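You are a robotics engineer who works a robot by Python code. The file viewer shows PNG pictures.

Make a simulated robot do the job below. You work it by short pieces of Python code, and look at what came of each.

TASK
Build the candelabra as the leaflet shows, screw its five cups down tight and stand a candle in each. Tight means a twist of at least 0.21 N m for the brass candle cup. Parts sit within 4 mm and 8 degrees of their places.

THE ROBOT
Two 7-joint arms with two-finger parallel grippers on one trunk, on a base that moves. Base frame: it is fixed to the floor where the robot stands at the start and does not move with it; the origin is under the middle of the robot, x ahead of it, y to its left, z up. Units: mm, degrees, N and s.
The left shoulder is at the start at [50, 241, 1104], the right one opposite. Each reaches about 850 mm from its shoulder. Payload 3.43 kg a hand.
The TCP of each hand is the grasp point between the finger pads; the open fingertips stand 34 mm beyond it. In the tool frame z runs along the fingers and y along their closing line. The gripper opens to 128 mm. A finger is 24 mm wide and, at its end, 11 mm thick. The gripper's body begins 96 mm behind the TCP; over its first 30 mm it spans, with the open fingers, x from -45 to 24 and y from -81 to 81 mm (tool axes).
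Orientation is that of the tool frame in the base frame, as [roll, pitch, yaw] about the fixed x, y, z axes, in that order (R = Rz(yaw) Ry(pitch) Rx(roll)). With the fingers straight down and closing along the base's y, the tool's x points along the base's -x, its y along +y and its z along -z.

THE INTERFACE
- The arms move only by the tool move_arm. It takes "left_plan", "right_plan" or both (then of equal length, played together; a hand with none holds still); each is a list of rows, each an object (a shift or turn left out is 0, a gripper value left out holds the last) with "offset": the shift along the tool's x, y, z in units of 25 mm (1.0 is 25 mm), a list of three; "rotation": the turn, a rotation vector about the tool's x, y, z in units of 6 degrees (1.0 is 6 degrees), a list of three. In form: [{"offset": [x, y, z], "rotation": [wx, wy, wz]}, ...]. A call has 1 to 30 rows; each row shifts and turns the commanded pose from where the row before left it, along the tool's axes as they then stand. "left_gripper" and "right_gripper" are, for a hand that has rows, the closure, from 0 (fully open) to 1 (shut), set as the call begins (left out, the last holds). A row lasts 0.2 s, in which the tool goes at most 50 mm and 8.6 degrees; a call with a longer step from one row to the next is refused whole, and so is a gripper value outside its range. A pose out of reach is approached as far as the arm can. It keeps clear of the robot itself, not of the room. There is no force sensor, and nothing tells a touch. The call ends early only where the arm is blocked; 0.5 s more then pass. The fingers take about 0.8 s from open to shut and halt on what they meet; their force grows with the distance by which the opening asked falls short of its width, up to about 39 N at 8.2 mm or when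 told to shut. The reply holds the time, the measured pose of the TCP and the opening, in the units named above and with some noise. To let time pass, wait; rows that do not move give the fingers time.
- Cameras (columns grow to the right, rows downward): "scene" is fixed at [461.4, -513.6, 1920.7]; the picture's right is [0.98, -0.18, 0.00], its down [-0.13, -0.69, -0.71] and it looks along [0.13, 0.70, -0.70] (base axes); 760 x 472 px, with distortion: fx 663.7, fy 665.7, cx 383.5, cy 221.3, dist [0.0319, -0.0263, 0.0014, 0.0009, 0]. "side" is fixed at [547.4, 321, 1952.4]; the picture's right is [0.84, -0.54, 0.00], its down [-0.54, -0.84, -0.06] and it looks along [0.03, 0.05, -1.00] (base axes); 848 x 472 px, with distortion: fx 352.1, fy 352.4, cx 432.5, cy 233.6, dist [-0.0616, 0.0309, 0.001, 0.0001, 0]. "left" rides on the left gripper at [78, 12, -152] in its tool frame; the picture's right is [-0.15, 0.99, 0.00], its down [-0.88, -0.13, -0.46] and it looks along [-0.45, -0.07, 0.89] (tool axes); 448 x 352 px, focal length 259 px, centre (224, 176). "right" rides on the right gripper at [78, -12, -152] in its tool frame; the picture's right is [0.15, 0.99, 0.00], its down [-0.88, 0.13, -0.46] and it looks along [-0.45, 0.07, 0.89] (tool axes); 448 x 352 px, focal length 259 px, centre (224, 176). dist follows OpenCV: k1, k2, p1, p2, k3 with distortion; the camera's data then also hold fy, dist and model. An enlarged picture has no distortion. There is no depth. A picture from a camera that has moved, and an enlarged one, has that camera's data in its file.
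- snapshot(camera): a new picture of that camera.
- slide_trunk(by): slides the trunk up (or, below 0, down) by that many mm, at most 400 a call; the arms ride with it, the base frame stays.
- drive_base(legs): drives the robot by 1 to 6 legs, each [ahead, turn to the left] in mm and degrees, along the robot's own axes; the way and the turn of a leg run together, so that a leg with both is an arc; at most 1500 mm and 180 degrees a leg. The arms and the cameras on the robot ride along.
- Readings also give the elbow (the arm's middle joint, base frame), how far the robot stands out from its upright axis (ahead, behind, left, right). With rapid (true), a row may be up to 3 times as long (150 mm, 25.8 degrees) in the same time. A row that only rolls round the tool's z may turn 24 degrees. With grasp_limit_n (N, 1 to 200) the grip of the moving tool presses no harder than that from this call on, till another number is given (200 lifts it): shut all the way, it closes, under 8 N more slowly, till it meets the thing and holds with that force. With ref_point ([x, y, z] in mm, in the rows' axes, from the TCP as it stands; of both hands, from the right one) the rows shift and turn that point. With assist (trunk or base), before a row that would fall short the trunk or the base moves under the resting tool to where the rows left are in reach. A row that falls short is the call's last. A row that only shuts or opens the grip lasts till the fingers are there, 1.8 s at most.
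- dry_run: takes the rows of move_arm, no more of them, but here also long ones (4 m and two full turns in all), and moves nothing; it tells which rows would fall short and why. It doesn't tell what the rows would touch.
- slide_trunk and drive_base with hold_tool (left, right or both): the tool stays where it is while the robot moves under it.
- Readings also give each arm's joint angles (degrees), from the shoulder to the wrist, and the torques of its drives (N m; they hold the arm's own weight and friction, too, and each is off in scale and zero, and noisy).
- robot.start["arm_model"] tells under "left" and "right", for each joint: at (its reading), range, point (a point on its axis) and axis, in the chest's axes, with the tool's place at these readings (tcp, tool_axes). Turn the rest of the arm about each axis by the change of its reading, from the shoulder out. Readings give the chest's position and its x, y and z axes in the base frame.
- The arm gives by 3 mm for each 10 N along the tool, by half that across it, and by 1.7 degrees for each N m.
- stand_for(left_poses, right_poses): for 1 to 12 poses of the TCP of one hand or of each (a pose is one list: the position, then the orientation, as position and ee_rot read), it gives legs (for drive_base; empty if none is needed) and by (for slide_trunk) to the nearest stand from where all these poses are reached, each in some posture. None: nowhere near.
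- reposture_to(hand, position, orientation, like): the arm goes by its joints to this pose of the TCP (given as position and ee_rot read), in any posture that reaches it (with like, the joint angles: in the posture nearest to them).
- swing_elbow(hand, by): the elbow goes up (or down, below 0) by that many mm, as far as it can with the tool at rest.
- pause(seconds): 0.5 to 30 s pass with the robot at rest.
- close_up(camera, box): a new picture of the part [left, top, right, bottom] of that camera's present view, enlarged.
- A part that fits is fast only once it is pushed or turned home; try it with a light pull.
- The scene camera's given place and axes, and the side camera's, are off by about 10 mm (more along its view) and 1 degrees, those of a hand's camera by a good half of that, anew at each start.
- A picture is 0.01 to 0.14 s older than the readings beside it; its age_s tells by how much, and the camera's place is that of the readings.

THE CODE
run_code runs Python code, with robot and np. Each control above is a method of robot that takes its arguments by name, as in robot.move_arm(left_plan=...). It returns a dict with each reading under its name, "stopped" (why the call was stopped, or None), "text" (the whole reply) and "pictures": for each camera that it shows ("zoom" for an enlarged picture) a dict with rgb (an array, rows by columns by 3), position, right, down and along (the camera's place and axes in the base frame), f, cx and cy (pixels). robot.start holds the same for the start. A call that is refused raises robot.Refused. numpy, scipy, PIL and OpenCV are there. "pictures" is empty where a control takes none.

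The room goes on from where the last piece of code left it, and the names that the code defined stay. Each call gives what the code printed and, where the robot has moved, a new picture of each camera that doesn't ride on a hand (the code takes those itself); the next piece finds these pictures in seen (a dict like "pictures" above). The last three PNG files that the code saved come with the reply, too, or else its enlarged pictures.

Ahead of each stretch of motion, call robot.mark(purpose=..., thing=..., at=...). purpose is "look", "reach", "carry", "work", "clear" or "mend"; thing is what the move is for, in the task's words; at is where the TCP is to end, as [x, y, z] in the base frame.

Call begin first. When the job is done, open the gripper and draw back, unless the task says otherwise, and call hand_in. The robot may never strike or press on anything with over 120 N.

Request:
begin()

```text
The code runs in /workdir/runs/start0.
t: 0.0
left_position: [362.9, 473.8, 1050.5]
left_ee_rot: [-180.0, 0.0, 180.0]
left_width: 128.1
left_joint angles: [-1.4, 112.8, 15.6, 97.8, 114.8, -99.8, 13.4]
left_joint torques: [6.71, 9.88, 5.72, -2.18, -0.02, -0.07, -0.08]
left_elbow: [70.8, 524.5, 1224.2]
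right_position: [373.1, 4.3, 1082.9]
right_ee_rot: [-179.9, 0.0, -180.0]
right_width: 127.8
right_joint angles: [104.0, 7.9, -65.9, 90.4, -74.5, 115.1, -91.0]
right_joint torques: [10.33, 1.74, 5.18, -0.51, -0.02, -0.05, 0.03]
right_elbow: [348.1, -266.3, 1185.9]
trunk travel left (down, up): [-275.0, 126.0]
robot x, y, heading: [1.6, -2.0, 0.1]
stands out: [422.0, 280.0, 590.0, 328.0]
chest position: [0.8, 0.1, 1104.5]
chest axes: [[1.0, 0.0, 0.0], [0.0, 1.0, 0.0], [0.0, 0.0, 1.0]]
at 0 s; pictures: scene, side
```

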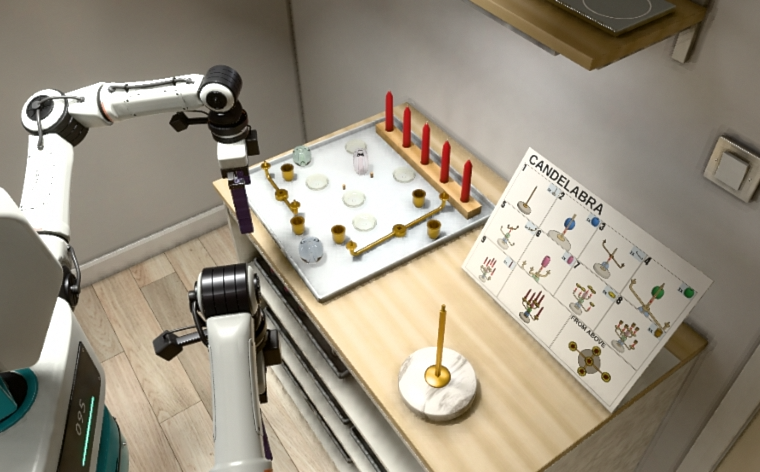

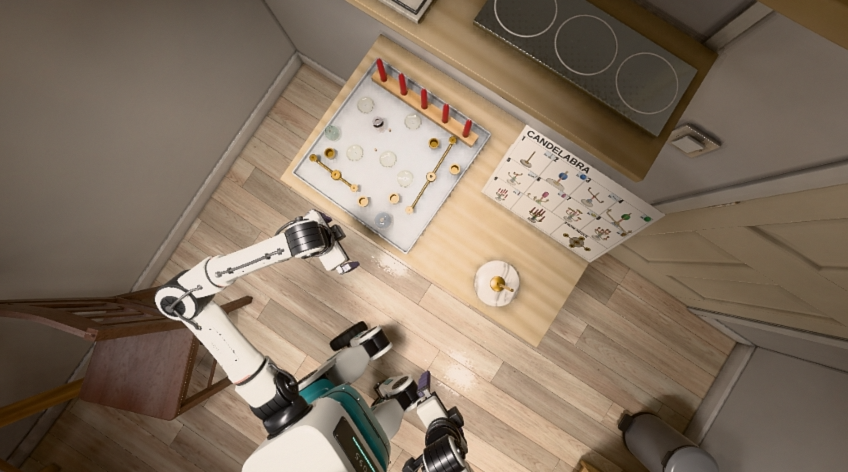

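```python
from PIL import Image
import json
print(robot.start.keys())
print(json.dumps(robot.start['arm_model'],default=str))
r=robot.close_up(camera='scene',box=[455,140,720,420])
z=r['pictures']['zoom'];print({k:v for k,v in z.items() if k!='rgb'}, z['rgb'].shape)
Image.fromarray(z['rgb']).save('a.png')
r=robot.close_up(camera='scene',box=[230,80,500,310])
z=r['pictures']['zoom'];print({k:v for k,v in z.items() if k!='rgb'}, z['rgb'].shape)
Image.fromarray(z['rgb']).save('b.png')
r=robot.close_up(camera='side',box=[275,45,505,260])
z=r['pictures']['zoom'];print({k:v for k,v in z.items() if k!='rgb'}, z['rgb'].shape)
Image.fromarray(z['rgb']).save('c.png')
```

```text
dict_keys(['stopped', 'text', 't', 'left_position', 'left_ee_rot', 'left_width', 'left_joint angles', 'left_joint torques', 'left_elbow', 'right_position', 'right_ee_rot', 'right_width', 'right_joint angles', 'right_joint torques', 'right_elbow', 'trunk travel left (down, up)', 'robot x, y, heading', 'stands out', 'chest position', 'chest axes', 'pictures', 'arm_model'])
{"left": {"at": [-1.4, 112.76, 15.61, 97.82, 114.83, -99.78, 13.41], "range": [[-66.0, 170.0], [-23.0, 147.0], [-147.0, 147.0], [2.0, 144.0], [-164.0, 164.0], [-115.0, 115.0], [-172.0, 172.0]], "point": [[50.0, 176.7, 0.0], [50.0, 241.1, 0.0], [50.9, 326.9, 36.0], [72.3, 524.9, 124.4], [167.1, 521.0, 149.0], [362.7, 474.4, 183.6], [362.7, 474.4, 128.6]], "axis": [[0.0, -1.0, 0.0], [0.9997, 0.0, -0.0244], [-0.0094, -0.9222, -0.3867], [0.2474, 0.3726, -0.8944], [-0.9586, 0.2285, -0.17], [-0.2319, -0.9727, 0.0002], [0.0, 0.0002, 1.0]], "slides": [false, false, false, false, false, false, false], "tcp": [362.7, 474.3, -52.4], "tool_axes": [[-1.0, -0.0001, 0.0], [-0.0001, 1.0, -0.0002], [0.0, -0.0002, -1.0]]}, "right": {"at": [103.96, 7.91, -65.92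, 90.42, -74.48, 115.12, -91.04], "range": [[-66.0, 170.0], [-23.0, 147.0], [-147.0, 147.0], [2.0, 144.0], [-164.0, 164.0], [-115.0, 115.0], [-172.0, 172.0]], "point": [[50.0, -176.8, 0.0], [50.0, -241.2, 0.0], [139.4, -254.0, 22.2], [348.4, -265.7, 82.6], [369.3, -181.5, 128.2], [372.6, 3.2, 214.8], [372.6, 3.2, 159.8]], "axis": [[0.0, -1.0, 0.0], [0.2413, 0.0, -0.9705], [0.9612, -0.1376, 0.239], [-0.2748, -0.4042, 0.8724], [0.0165, 0.9052, 0.4246], [-0.9998, 0.0181, 0.0001], [-0.0001, 0.0, -1.0]], "slides": [false, false, false, false, false, false, false], "tcp": [372.6, 3.2, -21.2], "tool_axes": [[-1.0, -0.0001, 0.0001], [-0.0001, 1.0, 0.0], [-0.0001, 0.0, -1.0]]}}
{'position': array([ 461.4, -513.6, 1920.7]), 'right': array([ 0.9831, -0.1832,  0.    ]), 'down': array([-0.129 , -0.6922, -0.7101]), 'along': array([ 0.1301,  0.6981, -0.7041]), 'f': 1127.1, 'cx': 73.8, 'cy': 137.5, 'age_s': 0.102} (473, 760, 3)
{'position': array([ 461.4, -513.6, 1920.7]), 'right': array([ 0.9831, -0.1832,  0.    ]), 'down': array([-0.129 , -0.6922, -0.7101]), 'along': array([ 0.1301,  0.6981, -0.7041]), 'f': 1368.8, 'cx': 418.1, 'cy': 290.3, 'age_s': 0.102} (473, 760, 3)
{'position': array([ 547.4,  321. , 1952.4]), 'right': array([ 0.8387, -0.5446,  0.    ]), 'down': array([-0.5435, -0.8371, -0.0625]), 'along': array([ 0.034 ,  0.0524, -0.998 ]), 'f': 760.7, 'cx': 518.7, 'cy': 417.8, 'age_s': 0.117} (475, 848, 3)
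at 0 s; pictures: a.png, b.png, c.png
```

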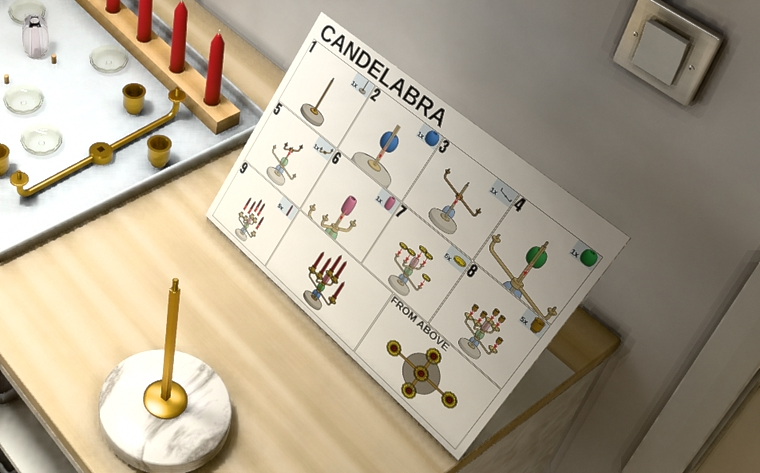

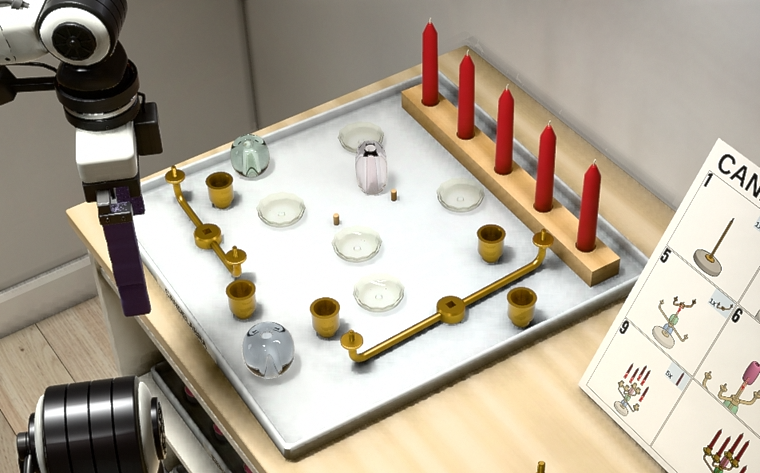

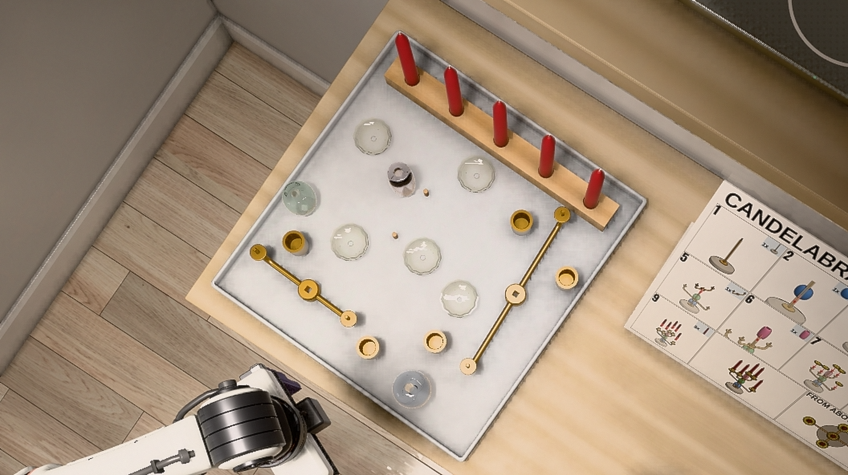

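```python
def zoom(cam,box,name=None):
    r=robot.close_up(camera=cam,box=box)
    z=r['pictures']['zoom']
    if name: Image.fromarray(z['rgb']).save(name)
    return z
zoom('scene',[490,160,615,260],'a.png')
zoom('scene',[580,215,710,345],'b.png')
zoom('scene',[465,215,590,315],'c.png')
```

```text
at 0 s; pictures: a.png, b.png, c.png
```

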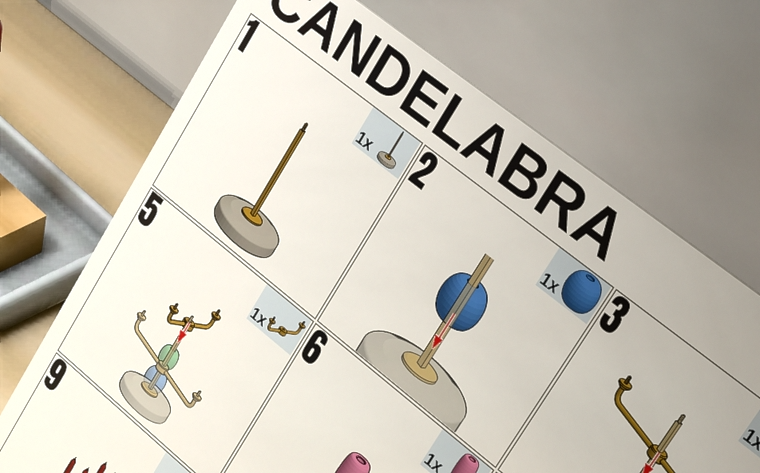

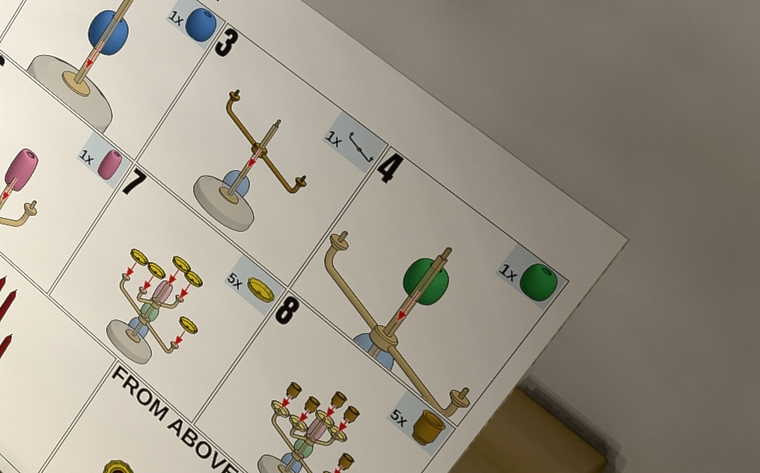

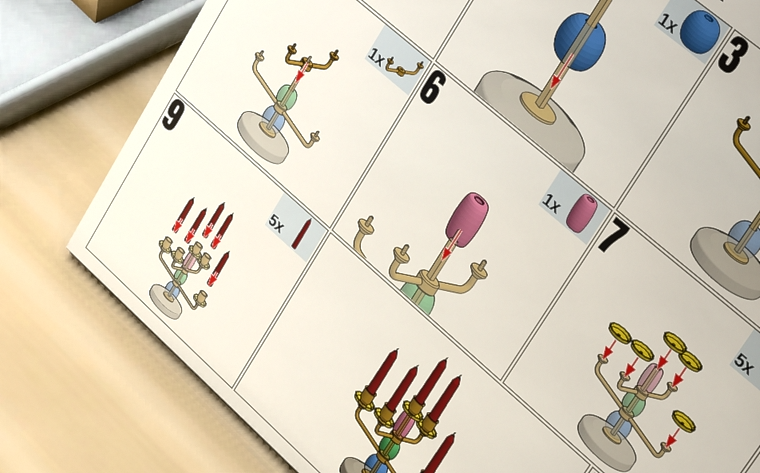

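```python
zoom('scene',[505,270,625,345],'a.png')
zoom('scene',[535,310,655,395],'b.png')
zoom('scene',[370,295,510,425],'c.png')
```

```text
at 0 s; pictures: a.png, b.png, c.png
```

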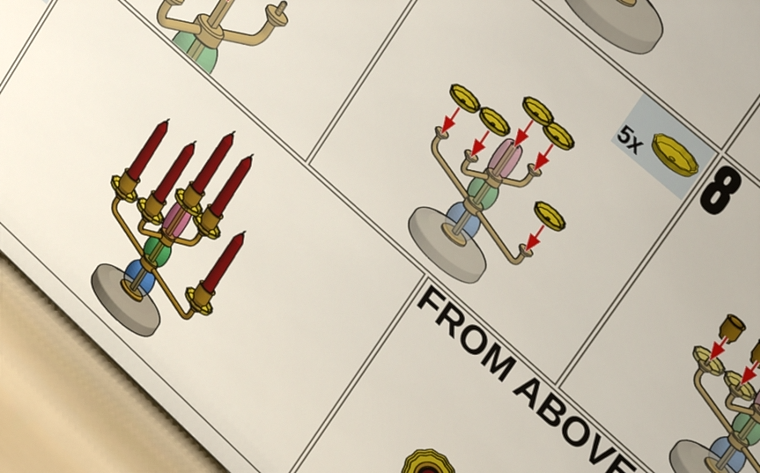

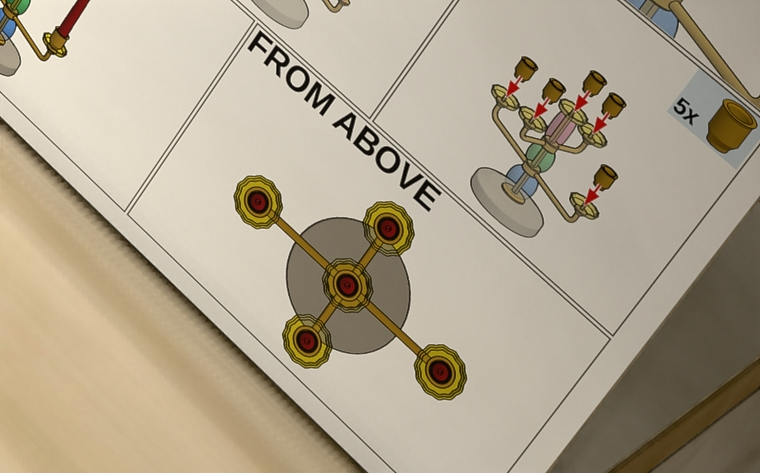

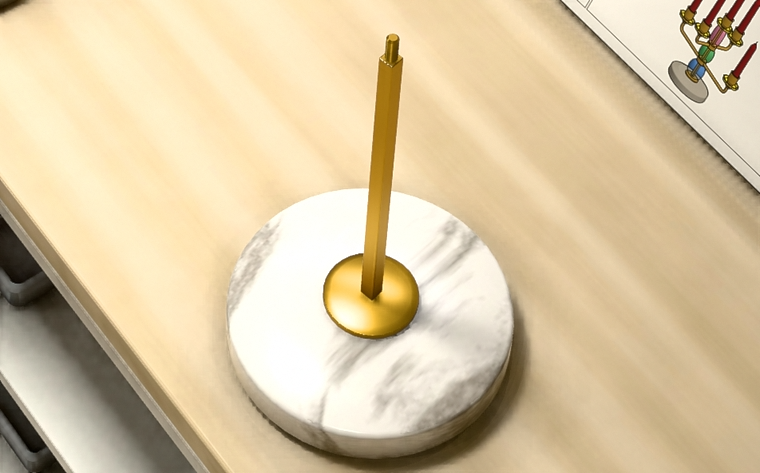

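```python
zoom('scene',[250,135,377,214],'a.png')
zoom('scene',[280,195,407,274],'b.png')
zoom('scene',[360,160,487,245],'c.png')
```

```text
at 0 s; pictures: a.png, b.png, c.png
```

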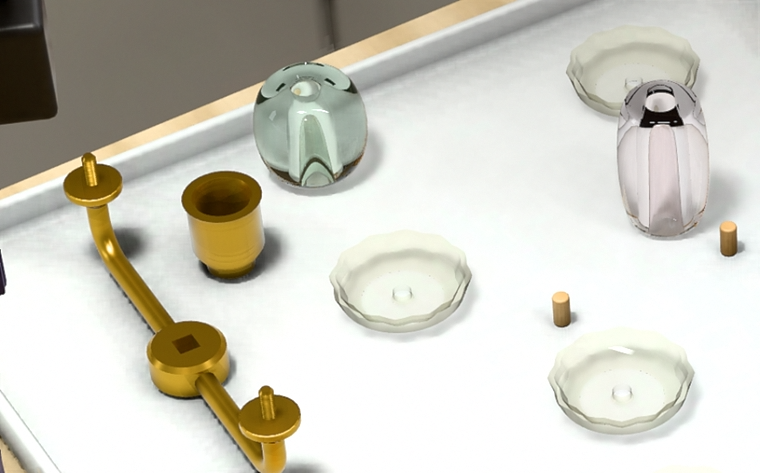

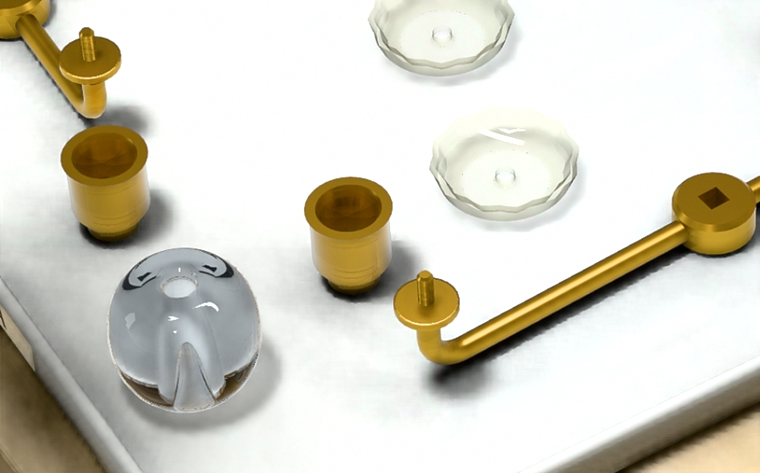

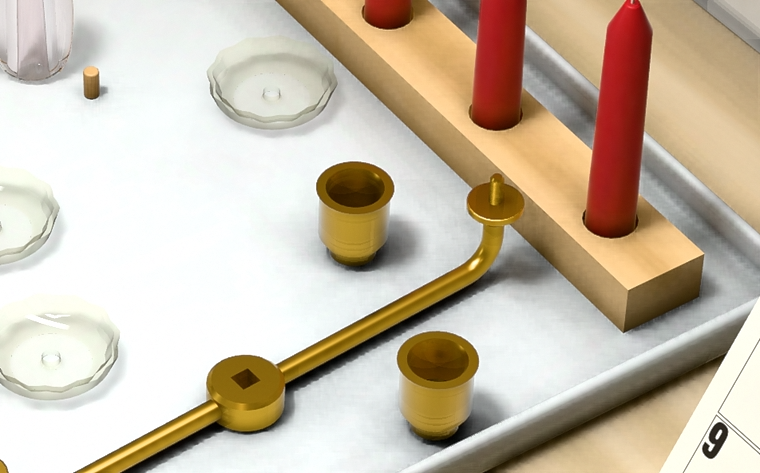

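```python
zoom('side',[295,115,436,194],'a.png')
zoom('side',[340,155,481,234],'b.png')
zoom('side',[430,245,571,324],'c.png')
```

```text
at 0 s; pictures: a.png, b.png, c.png
```

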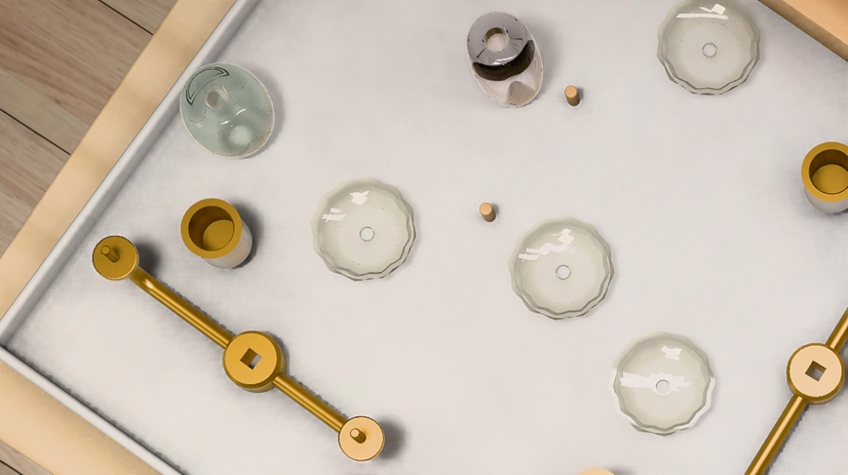

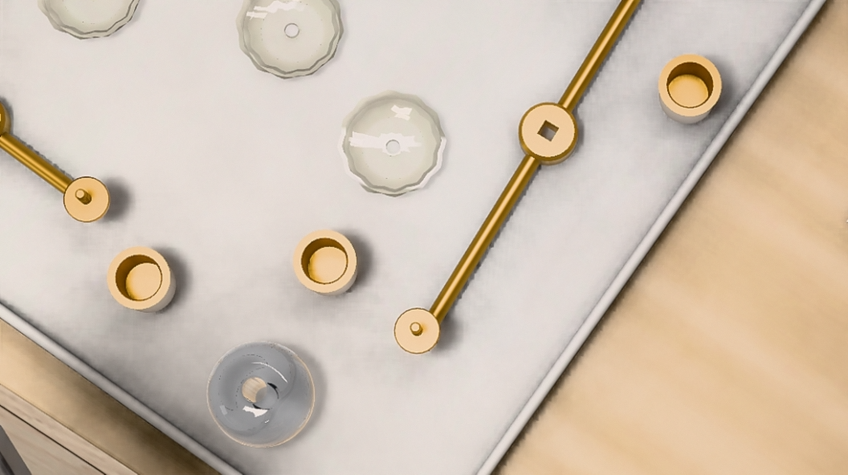

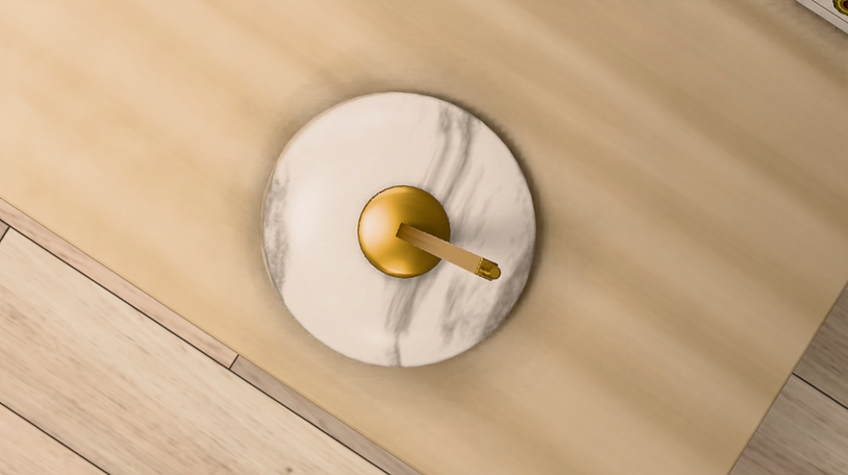

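```python
rl=robot.snapshot(camera='left'); rr=robot.snapshot(camera='right')
print(rl['text'])
for n,r in (('left',rl),('right',rr)):
    z=r['pictures'][n];print({k:v for k,v in z.items() if k!='rgb'}, z['rgb'].shape)
Image.fromarray(rl['pictures']['left']['rgb']).resize((896,704),Image.LANCZOS).save('a.png')
Image.fromarray(rr['pictures']['right']['rgb']).resize((896,704),Image.LANCZOS).save('b.png')
for n in ('scene','side'):
    z=robot.start['pictures'][n];print({k:v for k,v in z.items() if k!='rgb'}, z['rgb'].shape)
import os; print(os.listdir('.'))
```

```text
taken
{'position': array([ 285.4,  485.9, 1204.1]), 'right': array([ 1.439e-01,  9.896e-01, -1.000e-04]), 'down': array([ 0.8808, -0.1281,  0.4558]), 'along': array([ 0.451 , -0.0657, -0.8901]), 'f': 258.8, 'cx': 224.0, 'cy': 176.0, 'age_s': 0.112} (352, 448, 3)
{'position': array([ 295.1,   -8. , 1234.6]), 'right': array([-0.147 ,  0.9891, -0.0015]), 'down': array([0.8808, 0.1316, 0.4549]), 'along': array([ 0.4502,  0.0655, -0.8905]), 'f': 258.8, 'cx': 224.0, 'cy': 176.0, 'age_s': 0.112} (352, 448, 3)
{'position': array([ 461.4, -513.6, 1920.7]), 'right': array([ 0.9831, -0.1832,  0.    ]), 'down': array([-0.129 , -0.6922, -0.7101]), 'along': array([ 0.1301,  0.6981, -0.7041]), 'f': 663.7, 'cx': 383.5, 'cy': 221.3, 'fy': 665.7, 'dist': array([ 0.0319, -0.0263,  0.0014,  0.0009,  0.    ]), 'model': 'radial', 'age_s': 0.102} (472, 760, 3)
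{'position': array([ 547.4,  321. , 1952.4]), 'right': array([ 0.8387, -0.5446,  0.    ]), 'down': array([-0.5435, -0.8371, -0.0625]), 'along': array([ 0.034 ,  0.0524, -0.998 ]), 'f': 352.1, 'cx': 432.5, 'cy': 233.6, 'fy': 352.4, 'dist': array([-0.0616,  0.0309,  0.001 ,  0.0001,  0.    ]), 'model': 'radial', 'age_s': 0.117} (472, 848, 3)
['now.json', '.link', '.new', 'a.png', '.mark', 'c.png', '.shown', 'printed.txt', 'pics', 'b.png']
at 0 s; pictures: a.png, b.png
```

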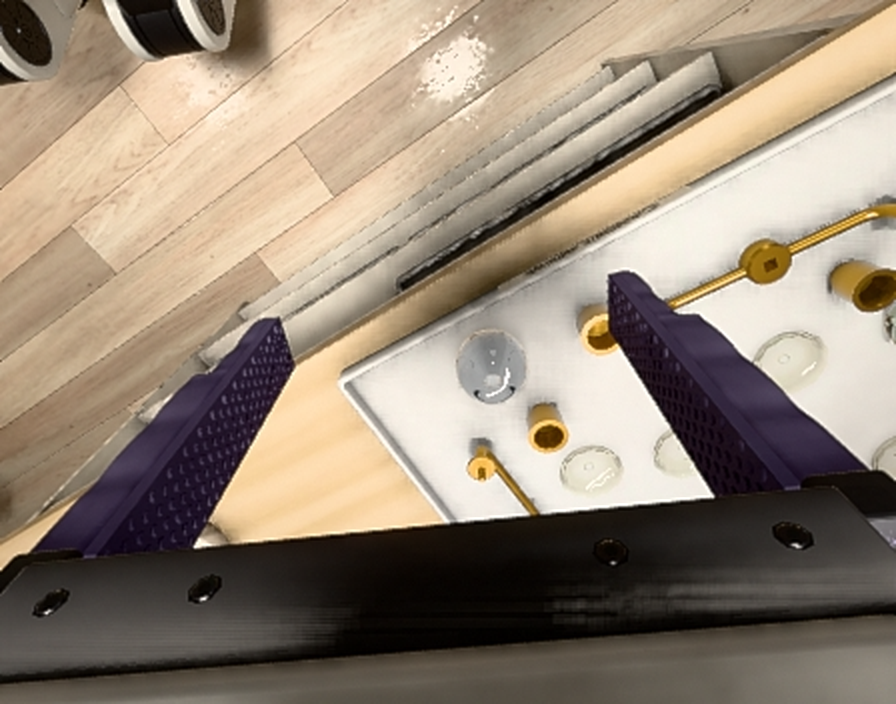

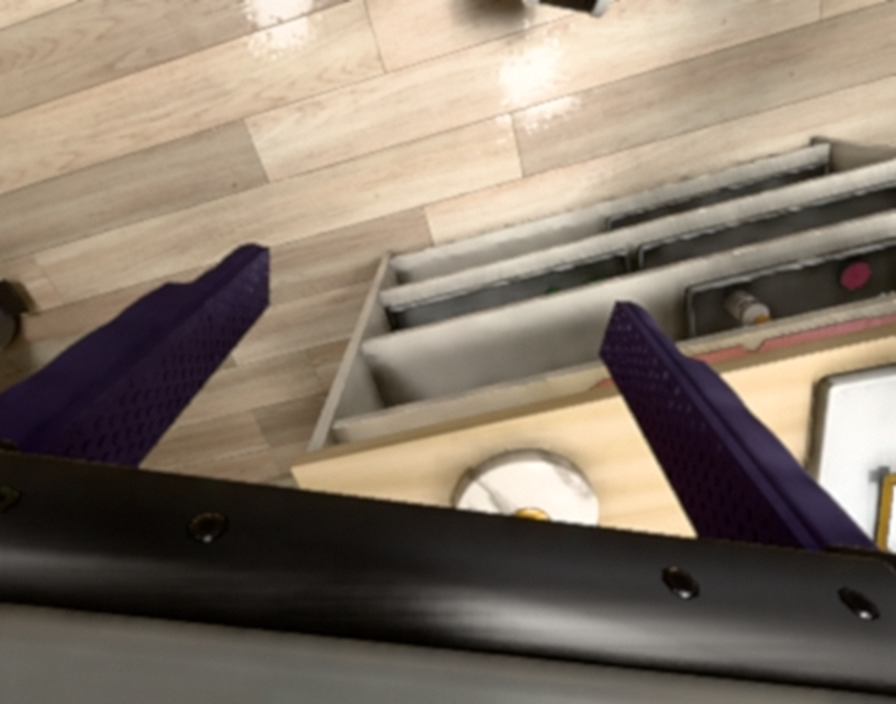

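```python
import cv2
from scipy.spatial.transform import Rotation as Rot
from scipy.optimize import least_squares
np.set_printoptions(precision=2,suppress=True,linewidth=150)
Z={}
def zm(key,cam,box,name=None):
    r=robot.close_up(camera=cam,box=box)
    z=dict(r['pictures']['zoom']); z['cam']=cam; z['box']=box
    z['r']={k:v for k,v in r.items() if k not in('pictures',)}
    Z[key]=z
    if name: Image.fromarray(z['rgb']).save(name)
    return z
def nrm(key,u,v):
    z=Z[key]; return np.array([(u-z['cx'])/z['f'],(v-z['cy'])/z['f']])
def ray0(key,u,v):
    z=Z[key]; n=nrm(key,u,v); d=z['right']*n[0]+z['down']*n[1]+z['along']; return np.array(z['position']),d/np.linalg.norm(d)
def tri(rays):
    A=np.zeros((3,3));b=np.zeros(3)
    for o,d in rays:
        M=np.eye(3)-np.outer(d,d);A+=M;b+=M@o
    p=np.linalg.solve(A,b)
    return p,[np.linalg.norm((np.eye(3)-np.outer(d,d))@(p-o)) for o,d in rays]
zm('s1','scene',[250,135,377,214]);zm('s2','scene',[280,195,407,274]);zm('s3','scene',[360,160,487,245]);zm('s4','scene',[370,295,510,425])
zm('t1','side',[295,115,436,194]);zm('t2','side',[340,155,481,234]);zm('t4','side',[430,245,571,324])
print(Z['s1']['r'].keys())
P={'shorthub':(('s1',187,343),('t1',251,359)),'shortA':(('s1',89,156),('t1',105,250)),'shortB':(('s1',266,390),('t1',356,434)),
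'green':(('s1',305,88),('t1',216,98)),'pink':(('s1',660,102),('t1',497,40)),'peg1':(('s1',561,296),('t1',486,209)),'peg2':(('s1',728,225),('t1',571,92)),
'blue':(('s2',179,287),('t2',255,391)),'longhub':(('s2',713,197),('t2',548,131)),'longA':(('s2',425,274),('t2',415,327)),
'stemtip':(('s4',392,38),('t4',496,273)),'dish':(('s2',505,176),('t2',393,147)),'cup':(('s2',348,207),('t2',324,258))}
for k,v in P.items():
    print(k,*tri([ray0(*a) for a in v]))
```

```text
dict_keys(['stopped', 'text', '5.99 times; it has an f, cx and cy of its own'])
shorthub [431.32 710.95 831.94] [np.float64(4.839911158490889), np.float64(4.839911158490951)]
shortA [401.44 788.85 871.67] [np.float64(4.575299781950614), np.float64(4.575299781950624)]
shortB [460.55 632.98 872.02] [np.float64(4.548386899158801), np.float64(4.548386899158898)]
green [493.72 832.6  859.19] [np.float64(4.63296269382777), np.float64(4.632962693827531)]
pink [636.56 768.3  880.75] [np.float64(4.974813952999844), np.float64(4.974813952999889)]
peg1 [584.6  711.83 831.15] [np.float64(5.280066632394865), np.float64(5.280066632394941)]
peg2 [659.39 741.31 832.71] [np.float64(5.498472837025192), np.float64(5.498472837025214)]
blue [481.06 498.79 863.62] [np.float64(5.0503448479625535), np.float64(5.0503448479626005)]
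longhub [687.81 536.42 833.74] [np.float64(5.900821226039656), np.float64(5.900821226039553)]
longA [569.2  480.38 872.15] [np.float64(5.432285090413151), np.float64(5.432285090412794)]
stemtip [ 676.04  134.26 1055.76] [np.float64(5.612716480902788), np.float64(5.612716480902633)]
dish [613.6  578.04 818.24] [np.float64(5.597209890461744), np.float64(5.5972098904617615)]
cup [548.59 540.63 850.7 ] [np.float64(4.9699577890326445), np.float64(4.969957789032502)]
at 0 s; pictures: 023_zoom.png, 024_zoom.png, 025_zoom.png
```

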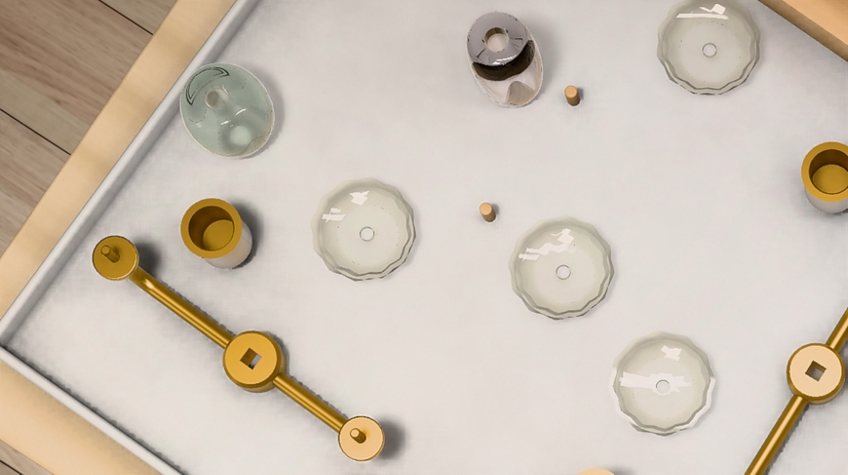

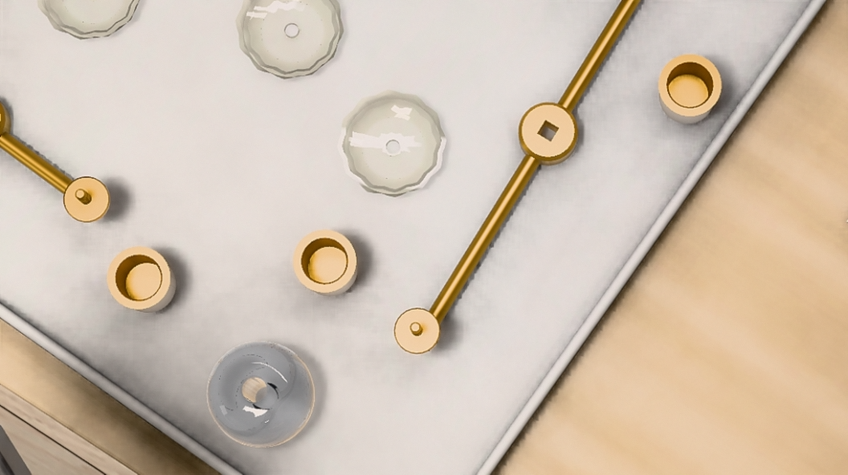

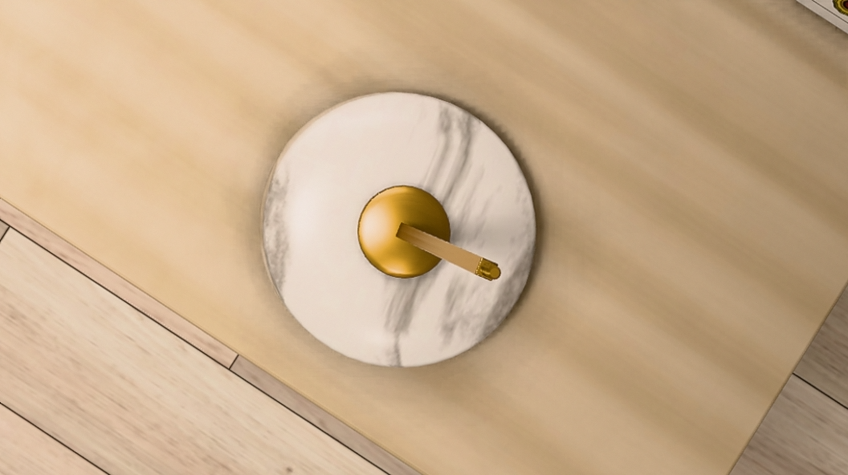

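```python
zm('w1','side',[260,290,480,420],'a.png')
zm('w2','side',[380,100,730,360],'b.png')
zm('w3','scene',[340,0,760,260],'c.png')
a=[robot.snapshot(camera='left')['pictures']['left']['position'] for i in range(5)]
print(np.array(a))
```

```text
[[ 285.4  485.9 1204.1]
 [ 285.4  485.9 1204.1]
 [ 285.4  485.9 1204.1]
 [ 285.4  485.9 1204.1]
 [ 285.4  485.9 1204.1]]
at 0 s; pictures: a.png, b.png, c.png
```

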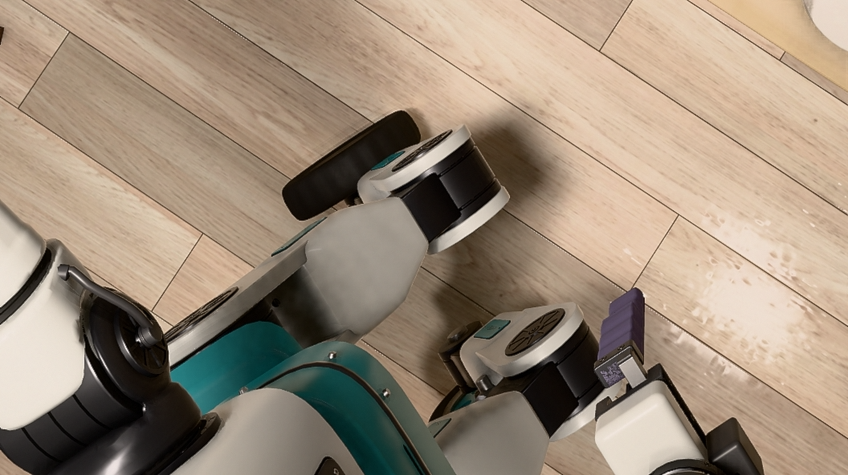

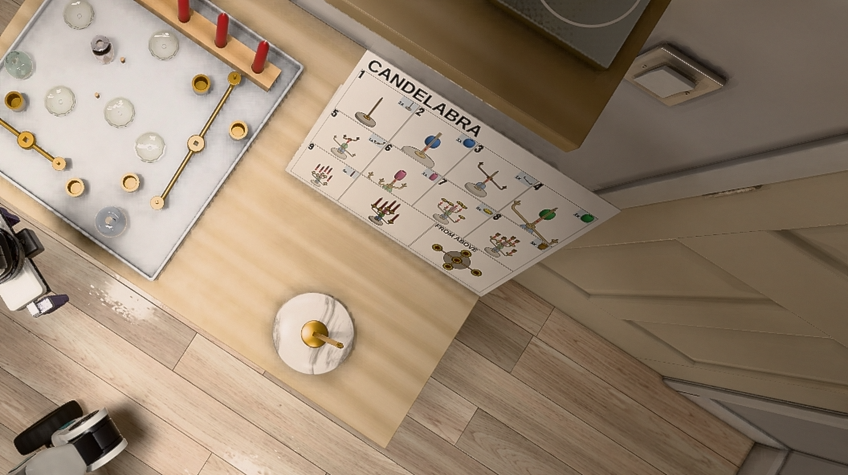

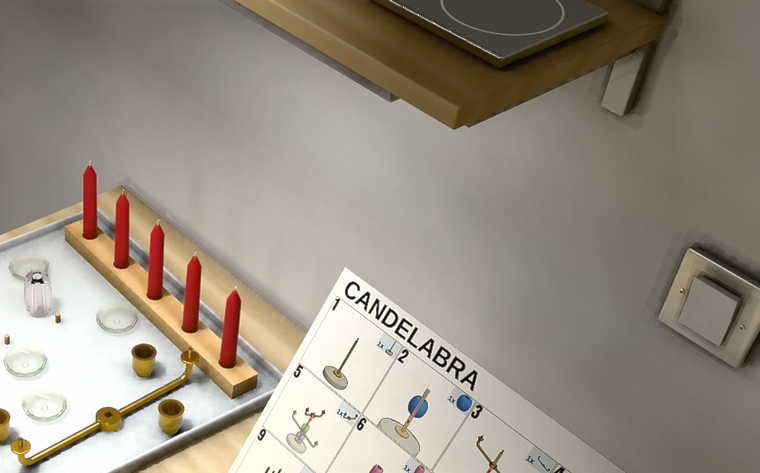

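```python
def onz(key,u,v,z):
    o,d=ray0(key,u,v); return o+d*(z-o[2])/d[2]
def rawn(cam,u,v):
    z=robot.start['pictures'][cam]
    K=np.array([[z['f'],0,z['cx']],[0,z['fy'],z['cy']],[0,0,1]])
    return cv2.undistortPoints(np.array([[[u,v]]],float),K,z['dist'])[0,0]
def rawray(cam,u,v):
    z=robot.start['pictures'][cam];n=rawn(cam,u,v);d=z['right']*n[0]+z['down']*n[1]+z['along']; return np.array(z['position']),d/np.linalg.norm(d)
def rawz(cam,u,v,z):
    o,d=rawray(cam,u,v);return o+d*(z-o[2])/d[2]
c1=rawz('side',282,179,812);c2=rawz('side',537,345,812);c3=rawz('side',383,35,812)
print(c1,c2,c3,np.degrees(np.arctan2(*(c1-c2)[[1,0]])),np.degrees(np.arctan2(*(c3-c1)[[1,0]])))
th=np.radians(np.degrees(np.arctan2(*(c1-c2)[[1,0]]))-90)
def T(p): return np.array([p[0]*np.cos(th)+p[1]*np.sin(th),-p[0]*np.sin(th)+p[1]*np.cos(th),p[2]])
print('table',T(c1),T(c2),T(c3))
print('shelf',[T(tri([ray0('w3',*a),ray0('w2',*b)])[0]) for a,b in (((455,128),(565,152)),((457,102),(579,148)))])
print('leaflet',T(tri([ray0('w3',346,268),ray0('w2',367,50)])[0]),T(onz('w2',286,172,812)),T(onz('w2',480,297,812)),T(tri([rawray('scene',713,281),ray0('w2',620,210)])[0]))
for zz in (0,100,200,300,400,500,600):
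    print(zz,'wheel',onz('w1',412,118,zz),onz('w1',290,205,zz),'knee',onz('w1',466,126,zz),onz('w1',508,197,zz),'rknee',onz('w1',578,305,zz))
for k,v in P.items():
    print(k,T(tri([ray0(*a) for a in v])[0]))
for a,b in (((389,92),(378,59)),((408,106),(401,73)),((427,121),(424,89)),((447,140),(446,104)),((470,159),(470,120))):
    p=tri([rawray('scene',*a),rawray('side',*b)]);print('candle',p[0],T(p[0]),p[1])
```

```text
[266.35 805.11 812.  ] [ 672.84 -102.45  812.  ] [ 815.53 1046.03  812.  ] 114.12722966186806 23.686581368632226
table [572.19 625.9  812.  ] [ 572.19 -368.53  812.  ] [1171.86  621.29  812.  ]
shelf [array([ 913.45, -145.7 , 1403.68]), array([ 910.46, -144.54, 1427.3 ])]
leaflet [1047.34   44.87 1081.63] [891.3   45.88 812.  ] [ 889.03 -373.48  812.  ] [1048.07 -378.2  1079.54]
0 wheel [ 36.02 212.23   0.  ] [-191.41  202.89    0.  ] knee [ 99.31 156.64   0.  ] [95.71 30.84  0.  ] rknee [  98.11 -163.94    0.  ]
100 wheel [ 62.22 217.8  100.  ] [-153.57  208.94  100.  ] knee [122.26 165.06 100.  ] [118.85  45.7  100.  ] rknee [ 121.12 -139.1   100.  ]
200 wheel [ 88.41 223.37 200.  ] [-115.73  214.99  200.  ] knee [145.21 173.48 200.  ] [141.98  60.56 200.  ] rknee [ 144.14 -114.26  200.  ]
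300 wheel [114.6  228.94 300.  ] [-77.89 221.04 300.  ] knee [168.16 181.9  300.  ] [165.12  75.42 300.  ] rknee [167.15 -89.43 300.  ]
400 wheel [140.79 234.52 400.  ] [-40.05 227.09 400.  ] knee [191.11 190.31 400.  ] [188.25  90.28 400.  ] rknee [190.16 -64.59 400.  ]
500 wheel [166.98 240.09 500.  ] [ -2.21 233.14 500.  ] knee [214.06 198.73 500.  ] [211.39 105.15 500.  ] rknee [213.17 -39.75 500.  ]
600 wheel [193.18 245.66 600.  ] [ 35.63 239.19 600.  ] knee [237.01 207.15 600.  ] [234.52 120.01 600.  ] rknee [236.18 -14.91 600.  ]
shorthub [684.25 472.53 831.94]
shortA [688.83 555.84 871.67]
shortB [679.06 389.43 872.02]
green [790.93 558.04 859.19]
pink [895.01 440.98 880.75]
peg1 [824.5  410.68 831.15]
peg2 [904.81 407.01 832.71]
blue [642.92 258.57 863.62]
longhub [847.   208.41 833.74]
longA [715.84 205.74 872.15]
stemtip [ 671.87 -153.81 1055.76]
dish [796.27 276.73 818.24]
cup [721.66 269.15 850.7 ]
candle [732.96 894.99 960.75] [1034.77  517.19  960.75] [np.float64(5.119168939972483), np.float64(5.119168939972389)]
candle [765.56 817.68 966.61] [1032.92  433.31  966.61] [np.float64(5.438553043943172), np.float64(5.438553043943105)]
candle [793.43 735.37 976.5 ] [1024.7  346.8  976.5] [np.float64(5.951817575789253), np.float64(5.951817575789519)]
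candle [824.78 666.13 967.92] [1025.01  270.8   967.92] [np.float64(6.392560117884039), np.float64(6.3925601178837805)]
candle [857.07 588.1  968.98] [1022.59  186.39  968.98] [np.float64(7.084693592870533), np.float64(7.084693592870643)]
at 0 s; pictures: none, as the robot has not moved
```

```python
def zmavg(key,cam,box,n=3):
    acc=[]
    for i in range(n):
        z=zm(key,cam,box); acc.append(z['rgb'].astype(float))
    z['rgb']=np.mean(acc,0).round().astype(np.uint8)
    return z,np.std(acc,0).mean()
def crop(key,c,r,s,name=None,marks=(),grid=True):
    im=Z[key]['rgb']; x0,y0=int(c[0]-r[0]),int(c[1]-r[1])
    M=np.array([[s,0,-x0*s+ (s-1)/2],[0,s,-y0*s+(s-1)/2]],float)
    out=cv2.warpAffine(im,M,(int(2*r[0]*s),int(2*r[1]*s)),flags=cv2.INTER_CUBIC)
    if grid:
        step=10 if s>=4 else 20
        for x in range((x0//step+1)*step,x0+int(2*r[0]),step):
            X=int((x-x0)*s+(s-1)/2); cv2.line(out,(X,0),(X,7),(255,0,0),1); cv2.putText(out,str(x),(X-12,18),0,0.33,(255,0,0),1)
        for y in range((y0//step+1)*step,y0+int(2*r[1]),step):
            Y=int((y-y0)*s+(s-1)/2); cv2.line(out,(0,Y),(7,Y),(255,0,0),1); cv2.putText(out,str(y),(8,Y+4),0,0.33,(255,0,0),1)
    for m in marks:
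        X=(m[0]-x0)*s+(s-1)/2;Y=(m[1]-y0)*s+(s-1)/2
        cv2.circle(out,(int(round(X*16)),int(round(Y*16))),16,(0,0,255) if len(m)<3 else m[2],-1,cv2.LINE_AA,4)
    if name: Image.fromarray(out).save(name)
    return out
print(zmavg('stemS','scene',[380,295,507,374])[1])
print(zmavg('baseS','scene',[375,345,502,424])[1])
zm('s5','scene',[350,85,477,164]);zm('s6','scene',[390,135,517,214]);zm('t5','side',[345,50,486,129]);zm('t6','side',[370,100,511,179])
a=crop('stemS',(380,90),(45,45),8);b=crop('t4',(485,268),(30,30),12)
Image.fromarray(np.hstack([a,b])).save('a.png')
a=crop('baseS',(372,180),(45,45),8);b=crop('t4',(405,233),(30,30),12)
Image.fromarray(np.hstack([a,b])).save('b.png')
Image.fromarray(np.vstack([np.pad(Z['s5']['rgb'],((0,0),(0,88),(0,0))),Z['t5']['rgb']])).save('c.png')
```

```text
0.5314841676360641
0.5334326378846577
at 0 s; pictures: a.png, b.png, c.png
```

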